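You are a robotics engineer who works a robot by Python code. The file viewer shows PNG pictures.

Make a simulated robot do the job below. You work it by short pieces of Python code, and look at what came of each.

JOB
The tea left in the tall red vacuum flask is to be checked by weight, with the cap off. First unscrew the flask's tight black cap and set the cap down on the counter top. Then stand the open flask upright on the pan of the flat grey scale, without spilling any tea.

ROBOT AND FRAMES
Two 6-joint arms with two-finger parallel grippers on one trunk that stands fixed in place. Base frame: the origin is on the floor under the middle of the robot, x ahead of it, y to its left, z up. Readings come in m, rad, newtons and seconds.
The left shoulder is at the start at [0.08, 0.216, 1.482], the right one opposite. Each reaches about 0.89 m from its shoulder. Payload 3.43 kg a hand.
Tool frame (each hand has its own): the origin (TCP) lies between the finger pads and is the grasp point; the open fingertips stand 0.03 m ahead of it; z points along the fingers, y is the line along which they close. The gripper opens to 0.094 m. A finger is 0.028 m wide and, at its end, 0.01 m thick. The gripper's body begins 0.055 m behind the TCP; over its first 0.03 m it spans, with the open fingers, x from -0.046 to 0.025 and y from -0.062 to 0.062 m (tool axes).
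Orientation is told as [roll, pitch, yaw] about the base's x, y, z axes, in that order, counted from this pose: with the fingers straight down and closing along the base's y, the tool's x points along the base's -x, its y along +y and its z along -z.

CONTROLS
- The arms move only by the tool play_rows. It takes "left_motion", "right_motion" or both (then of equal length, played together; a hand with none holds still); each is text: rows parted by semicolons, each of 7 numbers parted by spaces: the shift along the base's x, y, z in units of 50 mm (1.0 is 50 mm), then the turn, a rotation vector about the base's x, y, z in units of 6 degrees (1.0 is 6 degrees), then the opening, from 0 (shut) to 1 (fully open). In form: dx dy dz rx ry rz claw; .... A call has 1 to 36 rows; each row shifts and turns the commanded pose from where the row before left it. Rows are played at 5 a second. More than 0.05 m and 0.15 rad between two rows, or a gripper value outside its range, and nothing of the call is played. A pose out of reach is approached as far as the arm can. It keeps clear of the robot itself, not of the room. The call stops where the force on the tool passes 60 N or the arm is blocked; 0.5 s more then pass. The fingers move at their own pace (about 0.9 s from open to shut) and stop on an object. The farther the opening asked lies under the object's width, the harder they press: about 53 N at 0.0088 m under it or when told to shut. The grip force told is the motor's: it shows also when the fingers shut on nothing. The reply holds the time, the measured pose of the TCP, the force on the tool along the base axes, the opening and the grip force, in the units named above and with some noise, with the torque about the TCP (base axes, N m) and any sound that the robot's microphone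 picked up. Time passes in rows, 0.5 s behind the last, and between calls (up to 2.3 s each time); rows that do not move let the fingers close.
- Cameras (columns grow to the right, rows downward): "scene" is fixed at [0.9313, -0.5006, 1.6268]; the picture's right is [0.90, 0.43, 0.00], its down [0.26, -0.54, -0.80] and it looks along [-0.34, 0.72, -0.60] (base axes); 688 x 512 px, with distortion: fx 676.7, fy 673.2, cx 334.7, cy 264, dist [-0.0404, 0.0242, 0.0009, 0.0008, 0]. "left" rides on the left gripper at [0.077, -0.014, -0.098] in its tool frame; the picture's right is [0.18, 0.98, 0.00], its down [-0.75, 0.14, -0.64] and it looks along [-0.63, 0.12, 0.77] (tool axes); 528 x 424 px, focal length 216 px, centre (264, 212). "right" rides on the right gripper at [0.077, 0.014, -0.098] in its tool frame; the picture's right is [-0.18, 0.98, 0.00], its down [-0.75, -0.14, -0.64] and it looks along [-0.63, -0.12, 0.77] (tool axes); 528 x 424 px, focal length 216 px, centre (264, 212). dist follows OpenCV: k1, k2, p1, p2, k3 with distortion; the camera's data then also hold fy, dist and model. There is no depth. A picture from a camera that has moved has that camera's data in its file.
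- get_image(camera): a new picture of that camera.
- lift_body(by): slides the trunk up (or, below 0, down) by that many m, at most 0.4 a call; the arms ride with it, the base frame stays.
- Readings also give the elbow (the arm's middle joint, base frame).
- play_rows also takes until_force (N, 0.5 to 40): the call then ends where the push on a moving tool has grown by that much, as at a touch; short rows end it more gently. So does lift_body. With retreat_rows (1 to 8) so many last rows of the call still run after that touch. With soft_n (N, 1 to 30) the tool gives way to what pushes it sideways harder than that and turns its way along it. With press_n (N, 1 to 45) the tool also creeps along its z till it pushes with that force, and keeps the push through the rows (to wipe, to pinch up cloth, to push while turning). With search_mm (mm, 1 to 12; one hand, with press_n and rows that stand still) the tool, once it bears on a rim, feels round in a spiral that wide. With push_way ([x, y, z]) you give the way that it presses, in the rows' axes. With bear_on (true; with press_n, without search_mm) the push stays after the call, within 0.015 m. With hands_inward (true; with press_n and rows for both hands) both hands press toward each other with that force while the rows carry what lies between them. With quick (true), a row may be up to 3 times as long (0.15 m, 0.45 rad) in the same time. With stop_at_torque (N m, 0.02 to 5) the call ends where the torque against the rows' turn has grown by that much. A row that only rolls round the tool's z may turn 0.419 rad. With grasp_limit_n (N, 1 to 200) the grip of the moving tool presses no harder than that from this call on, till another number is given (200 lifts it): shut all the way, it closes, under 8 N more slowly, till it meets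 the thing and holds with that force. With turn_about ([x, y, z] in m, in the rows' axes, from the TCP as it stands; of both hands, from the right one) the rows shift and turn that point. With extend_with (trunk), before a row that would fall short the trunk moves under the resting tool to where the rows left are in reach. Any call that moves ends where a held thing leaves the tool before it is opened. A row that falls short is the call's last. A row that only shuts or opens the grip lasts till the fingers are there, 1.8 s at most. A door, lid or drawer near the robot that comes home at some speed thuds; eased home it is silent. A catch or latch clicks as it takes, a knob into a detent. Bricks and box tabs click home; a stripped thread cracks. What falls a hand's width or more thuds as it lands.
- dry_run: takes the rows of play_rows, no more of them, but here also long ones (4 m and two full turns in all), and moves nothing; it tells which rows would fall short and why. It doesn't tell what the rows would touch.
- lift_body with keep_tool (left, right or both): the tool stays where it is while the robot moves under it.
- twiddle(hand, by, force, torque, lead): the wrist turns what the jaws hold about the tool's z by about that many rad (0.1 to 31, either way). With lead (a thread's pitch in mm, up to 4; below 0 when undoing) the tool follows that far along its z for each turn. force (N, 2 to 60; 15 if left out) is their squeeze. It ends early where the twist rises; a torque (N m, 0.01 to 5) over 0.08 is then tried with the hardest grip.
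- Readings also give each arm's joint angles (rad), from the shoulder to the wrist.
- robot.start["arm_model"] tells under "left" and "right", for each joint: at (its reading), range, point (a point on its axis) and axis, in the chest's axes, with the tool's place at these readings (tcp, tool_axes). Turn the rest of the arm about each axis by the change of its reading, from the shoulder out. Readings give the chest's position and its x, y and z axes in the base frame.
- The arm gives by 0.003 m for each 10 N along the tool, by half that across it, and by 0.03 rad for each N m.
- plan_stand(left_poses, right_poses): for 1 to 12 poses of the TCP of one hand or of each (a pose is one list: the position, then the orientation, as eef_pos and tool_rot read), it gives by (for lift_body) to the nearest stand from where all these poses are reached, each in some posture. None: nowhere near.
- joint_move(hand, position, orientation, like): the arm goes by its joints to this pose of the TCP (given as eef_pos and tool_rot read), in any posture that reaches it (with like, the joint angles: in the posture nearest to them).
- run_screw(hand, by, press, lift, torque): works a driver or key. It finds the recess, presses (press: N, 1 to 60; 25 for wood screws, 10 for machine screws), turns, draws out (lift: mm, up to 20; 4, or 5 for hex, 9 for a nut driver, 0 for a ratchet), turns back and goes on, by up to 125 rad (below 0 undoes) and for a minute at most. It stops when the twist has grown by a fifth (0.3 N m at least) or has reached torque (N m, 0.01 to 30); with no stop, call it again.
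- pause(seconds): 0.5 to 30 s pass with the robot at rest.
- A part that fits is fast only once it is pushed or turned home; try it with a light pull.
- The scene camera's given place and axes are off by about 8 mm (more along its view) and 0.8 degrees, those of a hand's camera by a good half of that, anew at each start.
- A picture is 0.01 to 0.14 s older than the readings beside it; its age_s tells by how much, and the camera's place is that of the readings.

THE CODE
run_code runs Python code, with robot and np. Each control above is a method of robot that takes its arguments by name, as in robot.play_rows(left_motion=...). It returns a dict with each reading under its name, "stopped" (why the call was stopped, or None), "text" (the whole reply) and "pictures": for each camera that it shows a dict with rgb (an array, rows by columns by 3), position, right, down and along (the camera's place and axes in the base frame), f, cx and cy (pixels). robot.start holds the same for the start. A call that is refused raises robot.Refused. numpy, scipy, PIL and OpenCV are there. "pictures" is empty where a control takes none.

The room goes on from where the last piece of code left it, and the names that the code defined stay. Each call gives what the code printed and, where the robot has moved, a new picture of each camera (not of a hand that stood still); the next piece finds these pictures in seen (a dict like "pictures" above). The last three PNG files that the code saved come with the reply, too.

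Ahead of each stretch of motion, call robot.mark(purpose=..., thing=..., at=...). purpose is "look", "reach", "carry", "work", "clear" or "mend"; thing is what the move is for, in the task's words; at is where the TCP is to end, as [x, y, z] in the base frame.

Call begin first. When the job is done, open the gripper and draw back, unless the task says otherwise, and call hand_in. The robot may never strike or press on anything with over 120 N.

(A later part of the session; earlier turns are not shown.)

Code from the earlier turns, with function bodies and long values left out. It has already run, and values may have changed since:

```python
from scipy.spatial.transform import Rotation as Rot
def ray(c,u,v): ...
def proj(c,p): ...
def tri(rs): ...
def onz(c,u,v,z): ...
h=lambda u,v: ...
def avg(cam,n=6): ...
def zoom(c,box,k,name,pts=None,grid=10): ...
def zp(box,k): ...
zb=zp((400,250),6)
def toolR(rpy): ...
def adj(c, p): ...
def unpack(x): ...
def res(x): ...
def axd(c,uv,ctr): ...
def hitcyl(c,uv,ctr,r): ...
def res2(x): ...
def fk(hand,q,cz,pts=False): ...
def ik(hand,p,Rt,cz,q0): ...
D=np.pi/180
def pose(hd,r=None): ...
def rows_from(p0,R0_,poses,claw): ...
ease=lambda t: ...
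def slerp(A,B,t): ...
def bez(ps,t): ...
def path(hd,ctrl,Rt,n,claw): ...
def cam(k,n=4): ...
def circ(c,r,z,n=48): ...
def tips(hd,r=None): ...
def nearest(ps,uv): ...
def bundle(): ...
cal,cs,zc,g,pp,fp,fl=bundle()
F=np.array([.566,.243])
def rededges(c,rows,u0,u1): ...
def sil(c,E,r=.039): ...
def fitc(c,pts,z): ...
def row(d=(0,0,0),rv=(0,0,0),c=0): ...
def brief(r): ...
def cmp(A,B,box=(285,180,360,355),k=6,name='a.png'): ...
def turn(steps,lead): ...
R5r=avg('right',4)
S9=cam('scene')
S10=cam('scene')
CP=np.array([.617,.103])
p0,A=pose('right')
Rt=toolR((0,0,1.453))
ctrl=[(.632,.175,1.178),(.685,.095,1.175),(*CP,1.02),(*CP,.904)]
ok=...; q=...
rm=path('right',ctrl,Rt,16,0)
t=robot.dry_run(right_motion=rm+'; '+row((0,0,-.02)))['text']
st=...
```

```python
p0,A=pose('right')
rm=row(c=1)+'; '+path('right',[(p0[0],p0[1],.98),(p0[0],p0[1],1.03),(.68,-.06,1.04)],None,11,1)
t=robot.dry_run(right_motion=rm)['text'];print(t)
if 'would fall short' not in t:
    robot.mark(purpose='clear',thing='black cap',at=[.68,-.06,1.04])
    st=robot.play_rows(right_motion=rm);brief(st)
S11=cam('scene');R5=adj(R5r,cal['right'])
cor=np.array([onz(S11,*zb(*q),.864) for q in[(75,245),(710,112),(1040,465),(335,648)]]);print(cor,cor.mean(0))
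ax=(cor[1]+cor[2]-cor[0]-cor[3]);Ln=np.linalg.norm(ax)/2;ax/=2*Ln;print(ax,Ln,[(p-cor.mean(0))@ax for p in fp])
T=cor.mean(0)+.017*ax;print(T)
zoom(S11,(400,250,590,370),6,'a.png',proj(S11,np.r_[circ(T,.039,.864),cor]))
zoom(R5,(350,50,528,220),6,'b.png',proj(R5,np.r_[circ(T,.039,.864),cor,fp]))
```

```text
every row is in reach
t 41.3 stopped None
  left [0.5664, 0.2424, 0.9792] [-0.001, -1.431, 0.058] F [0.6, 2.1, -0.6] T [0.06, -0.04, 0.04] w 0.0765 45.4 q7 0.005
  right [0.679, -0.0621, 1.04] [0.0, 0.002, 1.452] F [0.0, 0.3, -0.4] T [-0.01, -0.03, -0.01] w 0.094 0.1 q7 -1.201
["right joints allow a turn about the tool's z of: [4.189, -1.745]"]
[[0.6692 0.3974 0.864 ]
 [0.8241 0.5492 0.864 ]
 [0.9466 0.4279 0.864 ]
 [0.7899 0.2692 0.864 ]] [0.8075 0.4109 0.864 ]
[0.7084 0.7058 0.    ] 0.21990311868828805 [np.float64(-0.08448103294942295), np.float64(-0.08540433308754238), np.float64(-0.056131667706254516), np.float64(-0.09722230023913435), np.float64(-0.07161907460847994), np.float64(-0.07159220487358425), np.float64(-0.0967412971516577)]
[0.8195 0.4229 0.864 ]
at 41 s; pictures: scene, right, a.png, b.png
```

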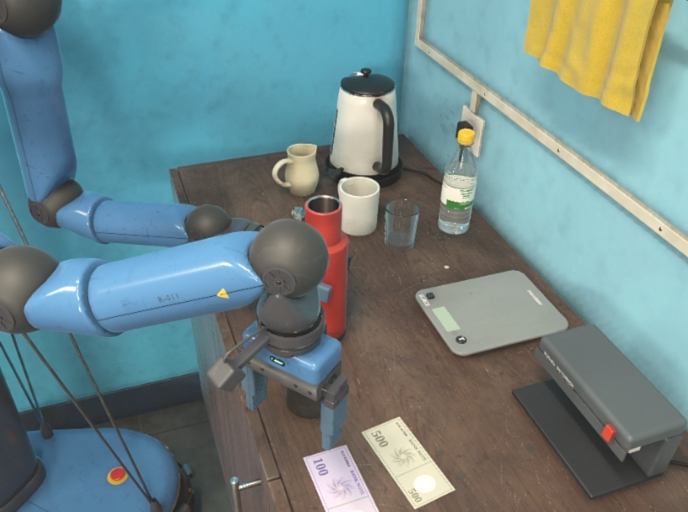

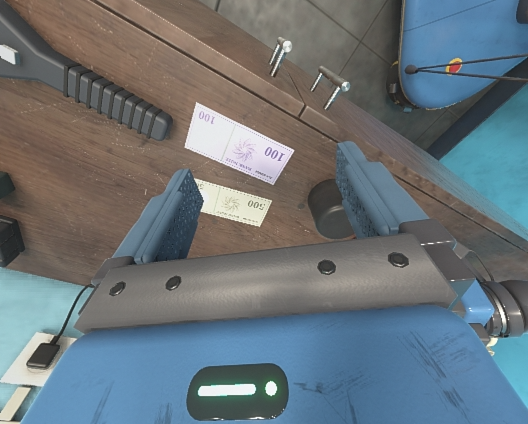

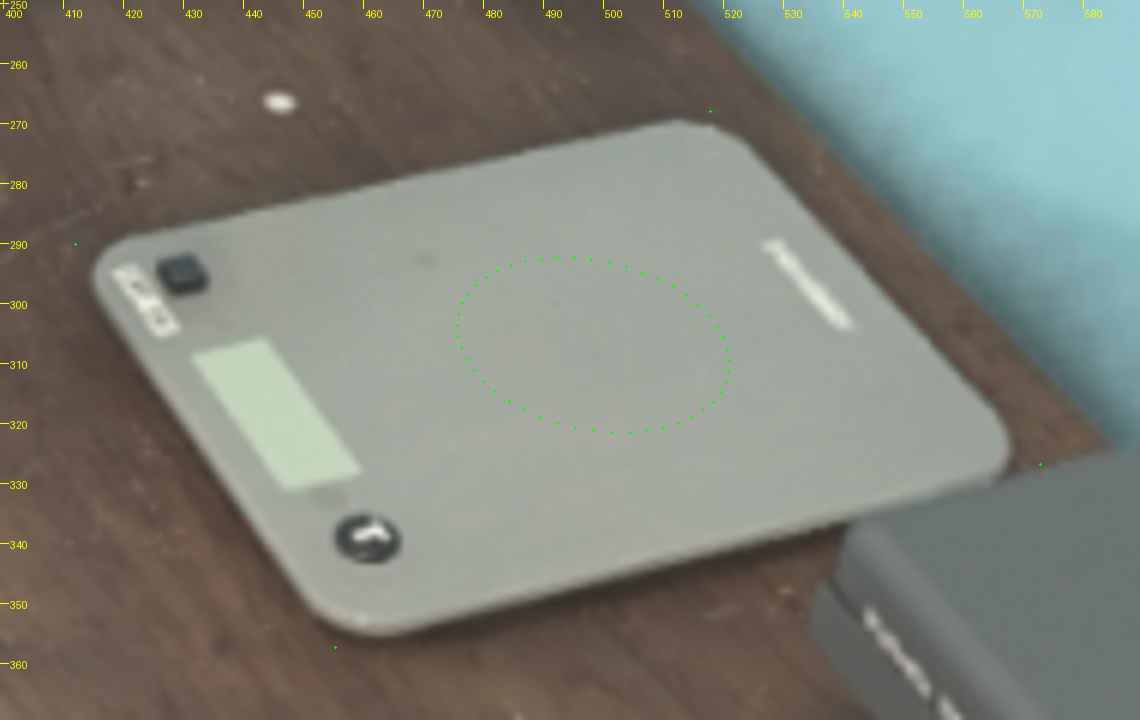

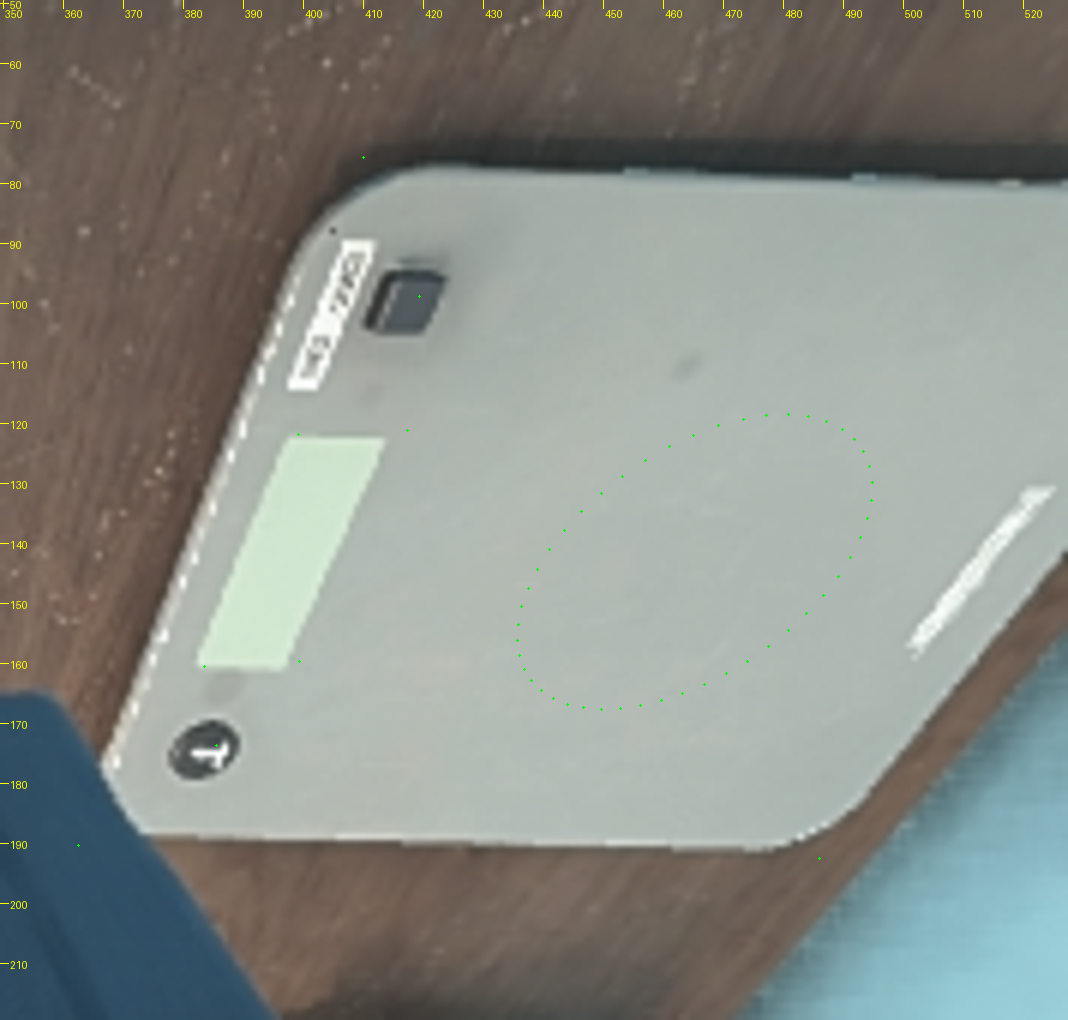

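```python
T=np.array([.816,.420])
p0,A=pose('left');Rt=Rot.from_euler('z',12.2*D).as_matrix()@A
lm=path('left',[(p0[0],p0[1],1.055),(.66,.305,1.05),(*T,1.055),(*T,1.010)],Rt,20,0)
t=robot.dry_run(left_motion=lm+'; '+row((0,0,-.02)))['text'];print(t)
if 'would fall short' not in t:
    robot.mark(purpose='carry',thing='open flask to the pan of the scale',at=[*T,.997])
    st=robot.play_rows(left_motion=lm);brief(st)
    S12=cam('scene');p,_=pose('left')
    zoom(S12,(380,100,600,370),4,'a.png',proj(S12,np.r_[circ(p,.039,p[2]-.133),circ(p,.027,p[2]+.126)]))
```

```text
every row is in reach
t 46.2 stopped None
  left [0.8148, 0.4209, 1.0109] [0.016, -1.43, 0.258] F [1.0, 0.6, -8.0] T [0.02, -0.02, -0.01] w 0.0765 45.4 q7 -0.019
  right [0.6801, -0.0611, 1.04] [0.0, 0.004, 1.452] F [0.3, -0.2, -0.5] T [-0.01, -0.05, 0.0] w 0.094 0.1 q7 -1.199
["left joints allow a turn about the tool's z of: [2.967, -3.142]"]
at 46 s; pictures: scene, left, a.png
```

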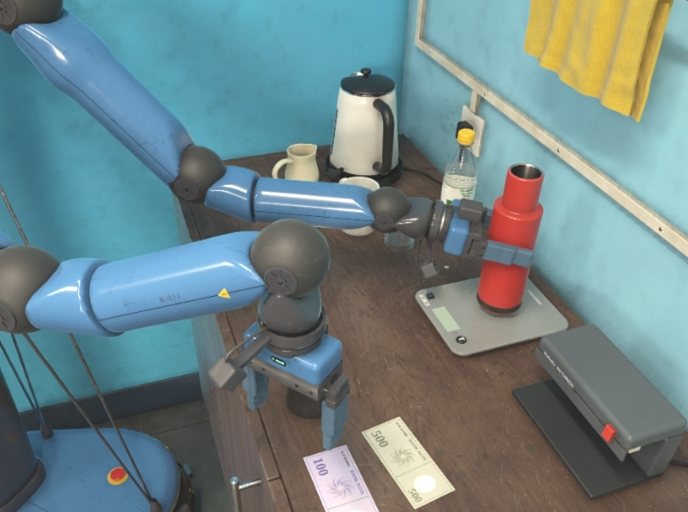

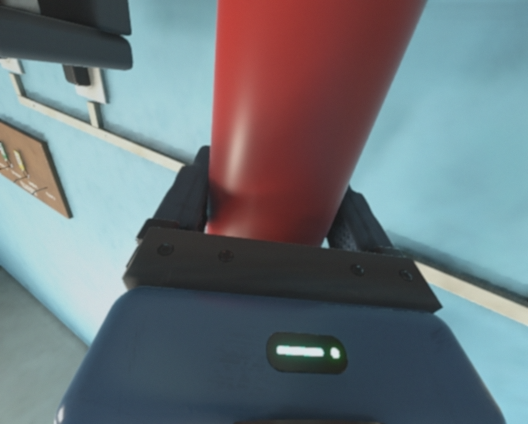

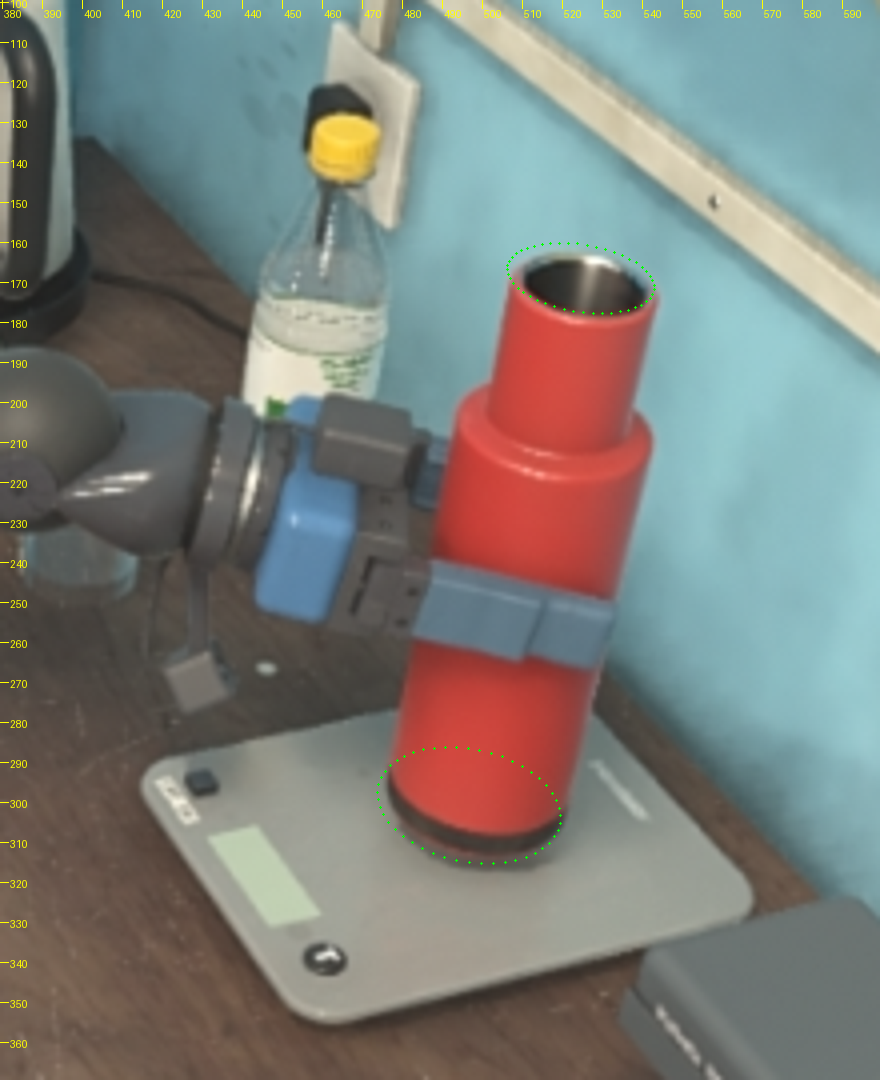

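```python
st=robot.play_rows(left_motion='; '.join([row((0,0,-.003))]*3+[row((0,0,-.0015))]*11),until_force=7);brief(st)
```

```text
t 48.8 stopped stopped in row 11 (left hand): the force on the tool changed by as much as was asked; the commanded pose now lies on the row's line, as far along as the tool got
  left [0.8147, 0.4205, 0.9974] [0.001, -1.43, 0.268] F [0.5, 1.1, -3.6] T [-0.02, -0.02, 0.02] w 0.0765 45.3 q7 -0.019
  right [0.6792, -0.0617, 1.0395] [0.0, 0.004, 1.452] F [-0.2, -0.5, 0.2] T [0.04, -0.02, -0.02] w 0.094 0.2 q7 -1.199
["left joints allow a turn about the tool's z of: [3.142, -3.142]", "stopped in row 11 (left hand): the force on the tool changed by as much as was asked; the commanded pose now lies on the row's line, as far along as the tool got"]
at 49 s; pictures: scene, left
```

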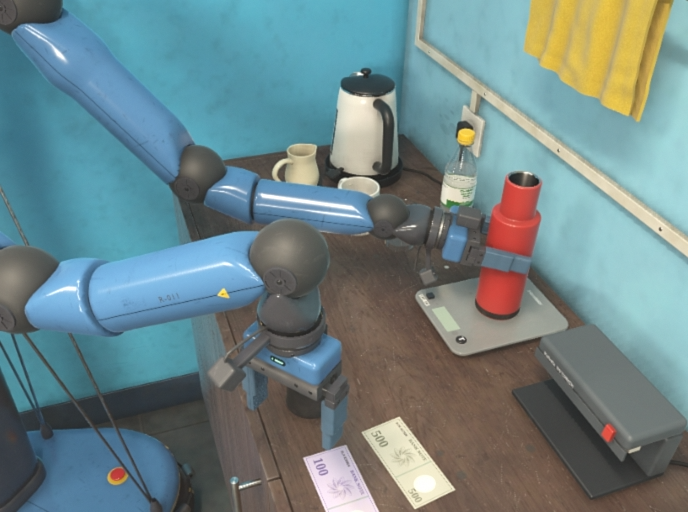

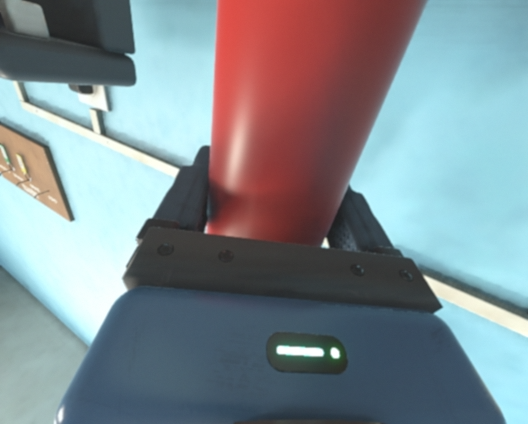

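```python
p0,A=pose('left');end=p0-.15*A[:,2]+np.array([0,0,.01])
robot.mark(purpose='clear',thing='open flask on the scale',at=list(map(float,end)))
st=robot.play_rows(left_motion='; '.join([row((0,0,-.001)),row(),row(c=1)]));brief(st)
if st['left_width']>.092 and np.linalg.norm(st['left_wrist_force'])<4:
    st=robot.play_rows(left_motion=path('left',[end],None,9,1));brief(st)
S13=cam('scene');L13=cam('left')
zoom(S13,(0,0,688,512),2,'a.png',grid=0)
zoom(S13,(380,100,600,370),4,'b.png',proj(S13,np.r_[circ(T,.039,.864),circ(T,.027,1.121)]))
```

```text
t 50.5 stopped None
  left [0.817, 0.42, 0.9963] [0.001, -1.432, 0.268] F [0.11, 0.08, -0.14] T [-0.02, -0.02, 0.01] w 0.0939 0.1 q7 -0.021
  right [0.6789, -0.0619, 1.0398] [-0.002, 0.002, 1.452] F [-0.06, 0.05, -0.05] T [0.0, -0.02, -0.04] w 0.094 0.2 q7 -1.199
["left joints allow a turn about the tool's z of: [3.142, -3.142]"]
t 52.8 stopped None
  left [0.6686, 0.3806, 1.0269] [0.001, -1.43, 0.268] F [-0.5, -0.3, 0.0] T [-0.02, 0.0, -0.01] w 0.0939 0.1 q7 -0.016
  right [0.6789, -0.0619, 1.0399] [-0.002, 0.002, 1.452] F [0.2, -0.3, -0.6] T [0.01, -0.01, -0.01] w 0.094 0.0 q7 -1.199
["left joints allow a turn about the tool's z of: [2.967, -2.967]"]
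at 53 s; pictures: scene, left, a.png, b.png
```

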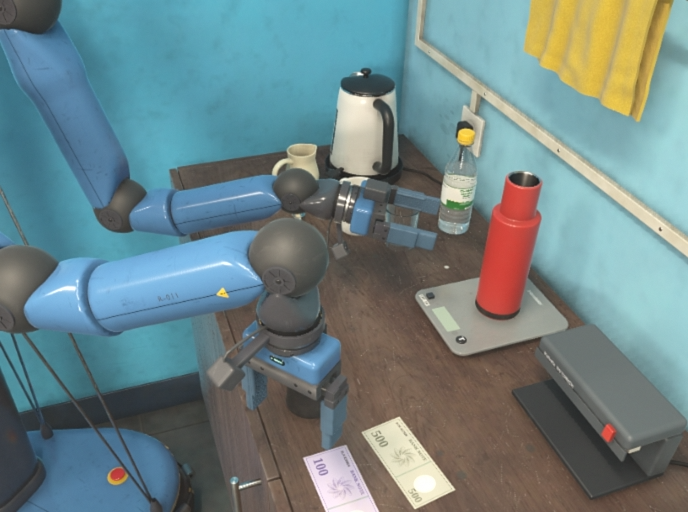

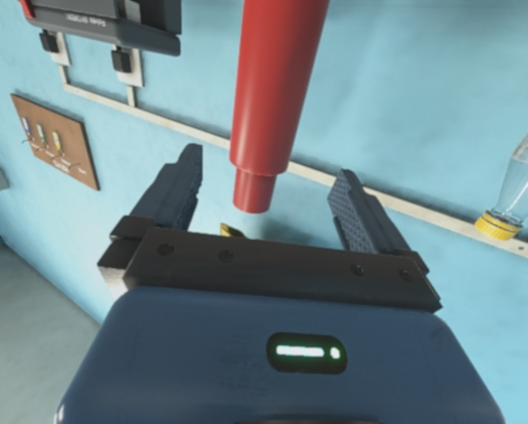

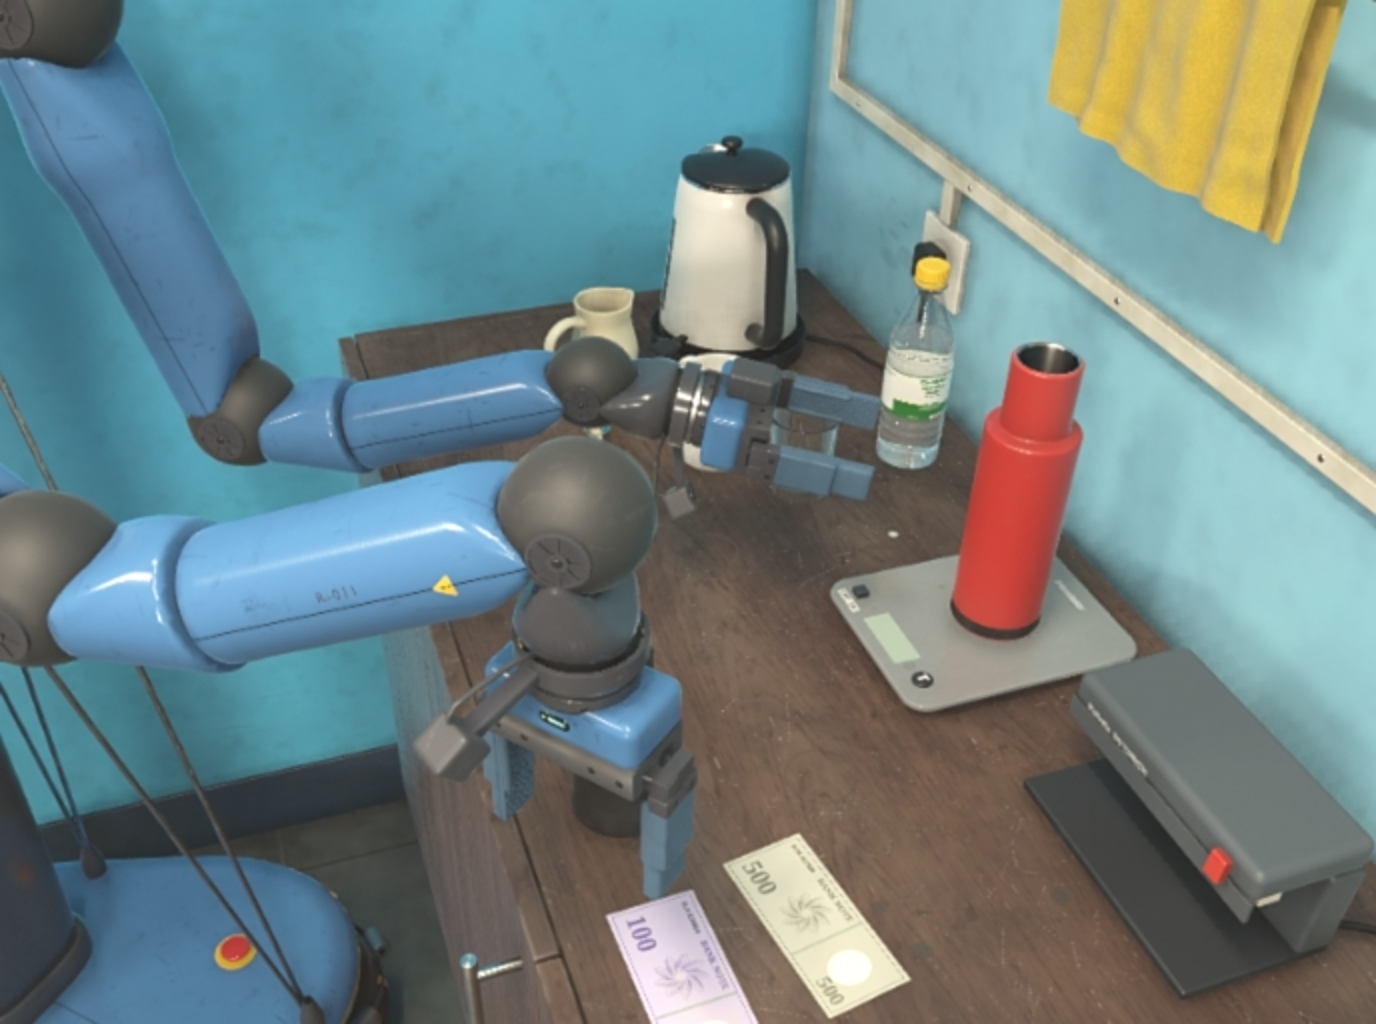

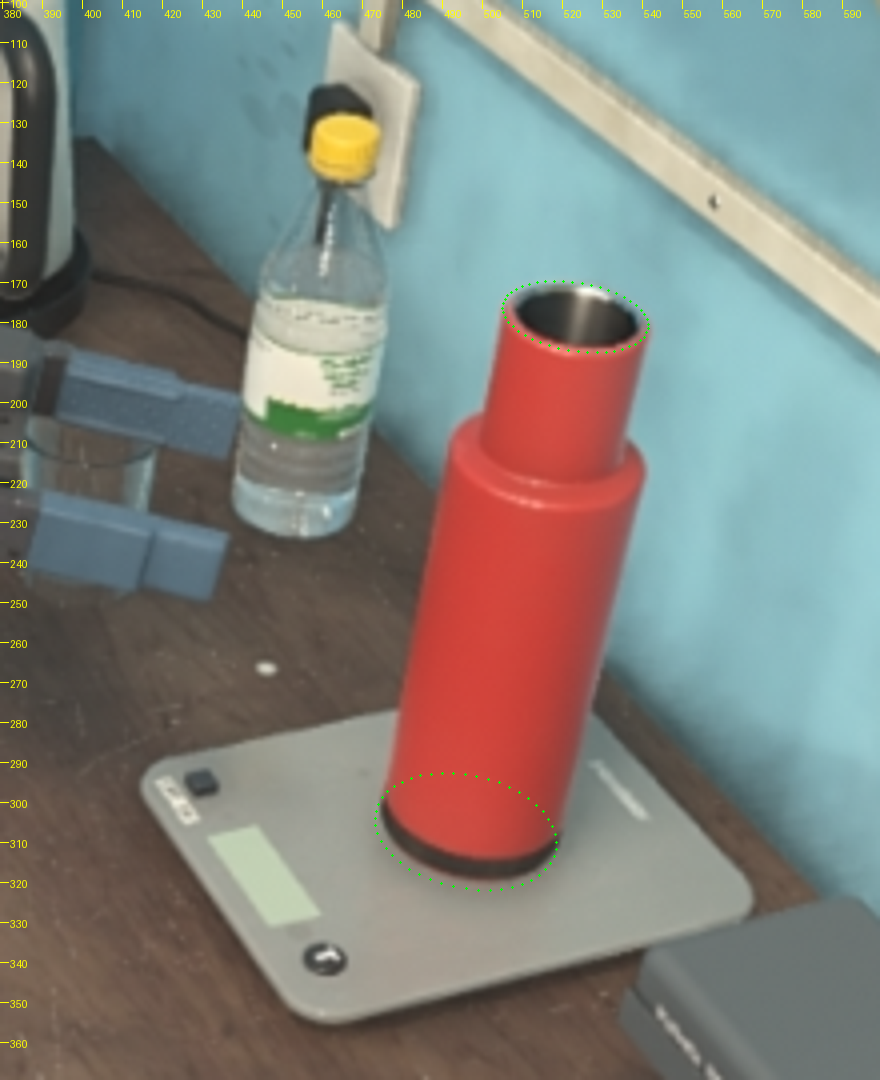

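Request:
hand_in()

```text
Handed in.
```

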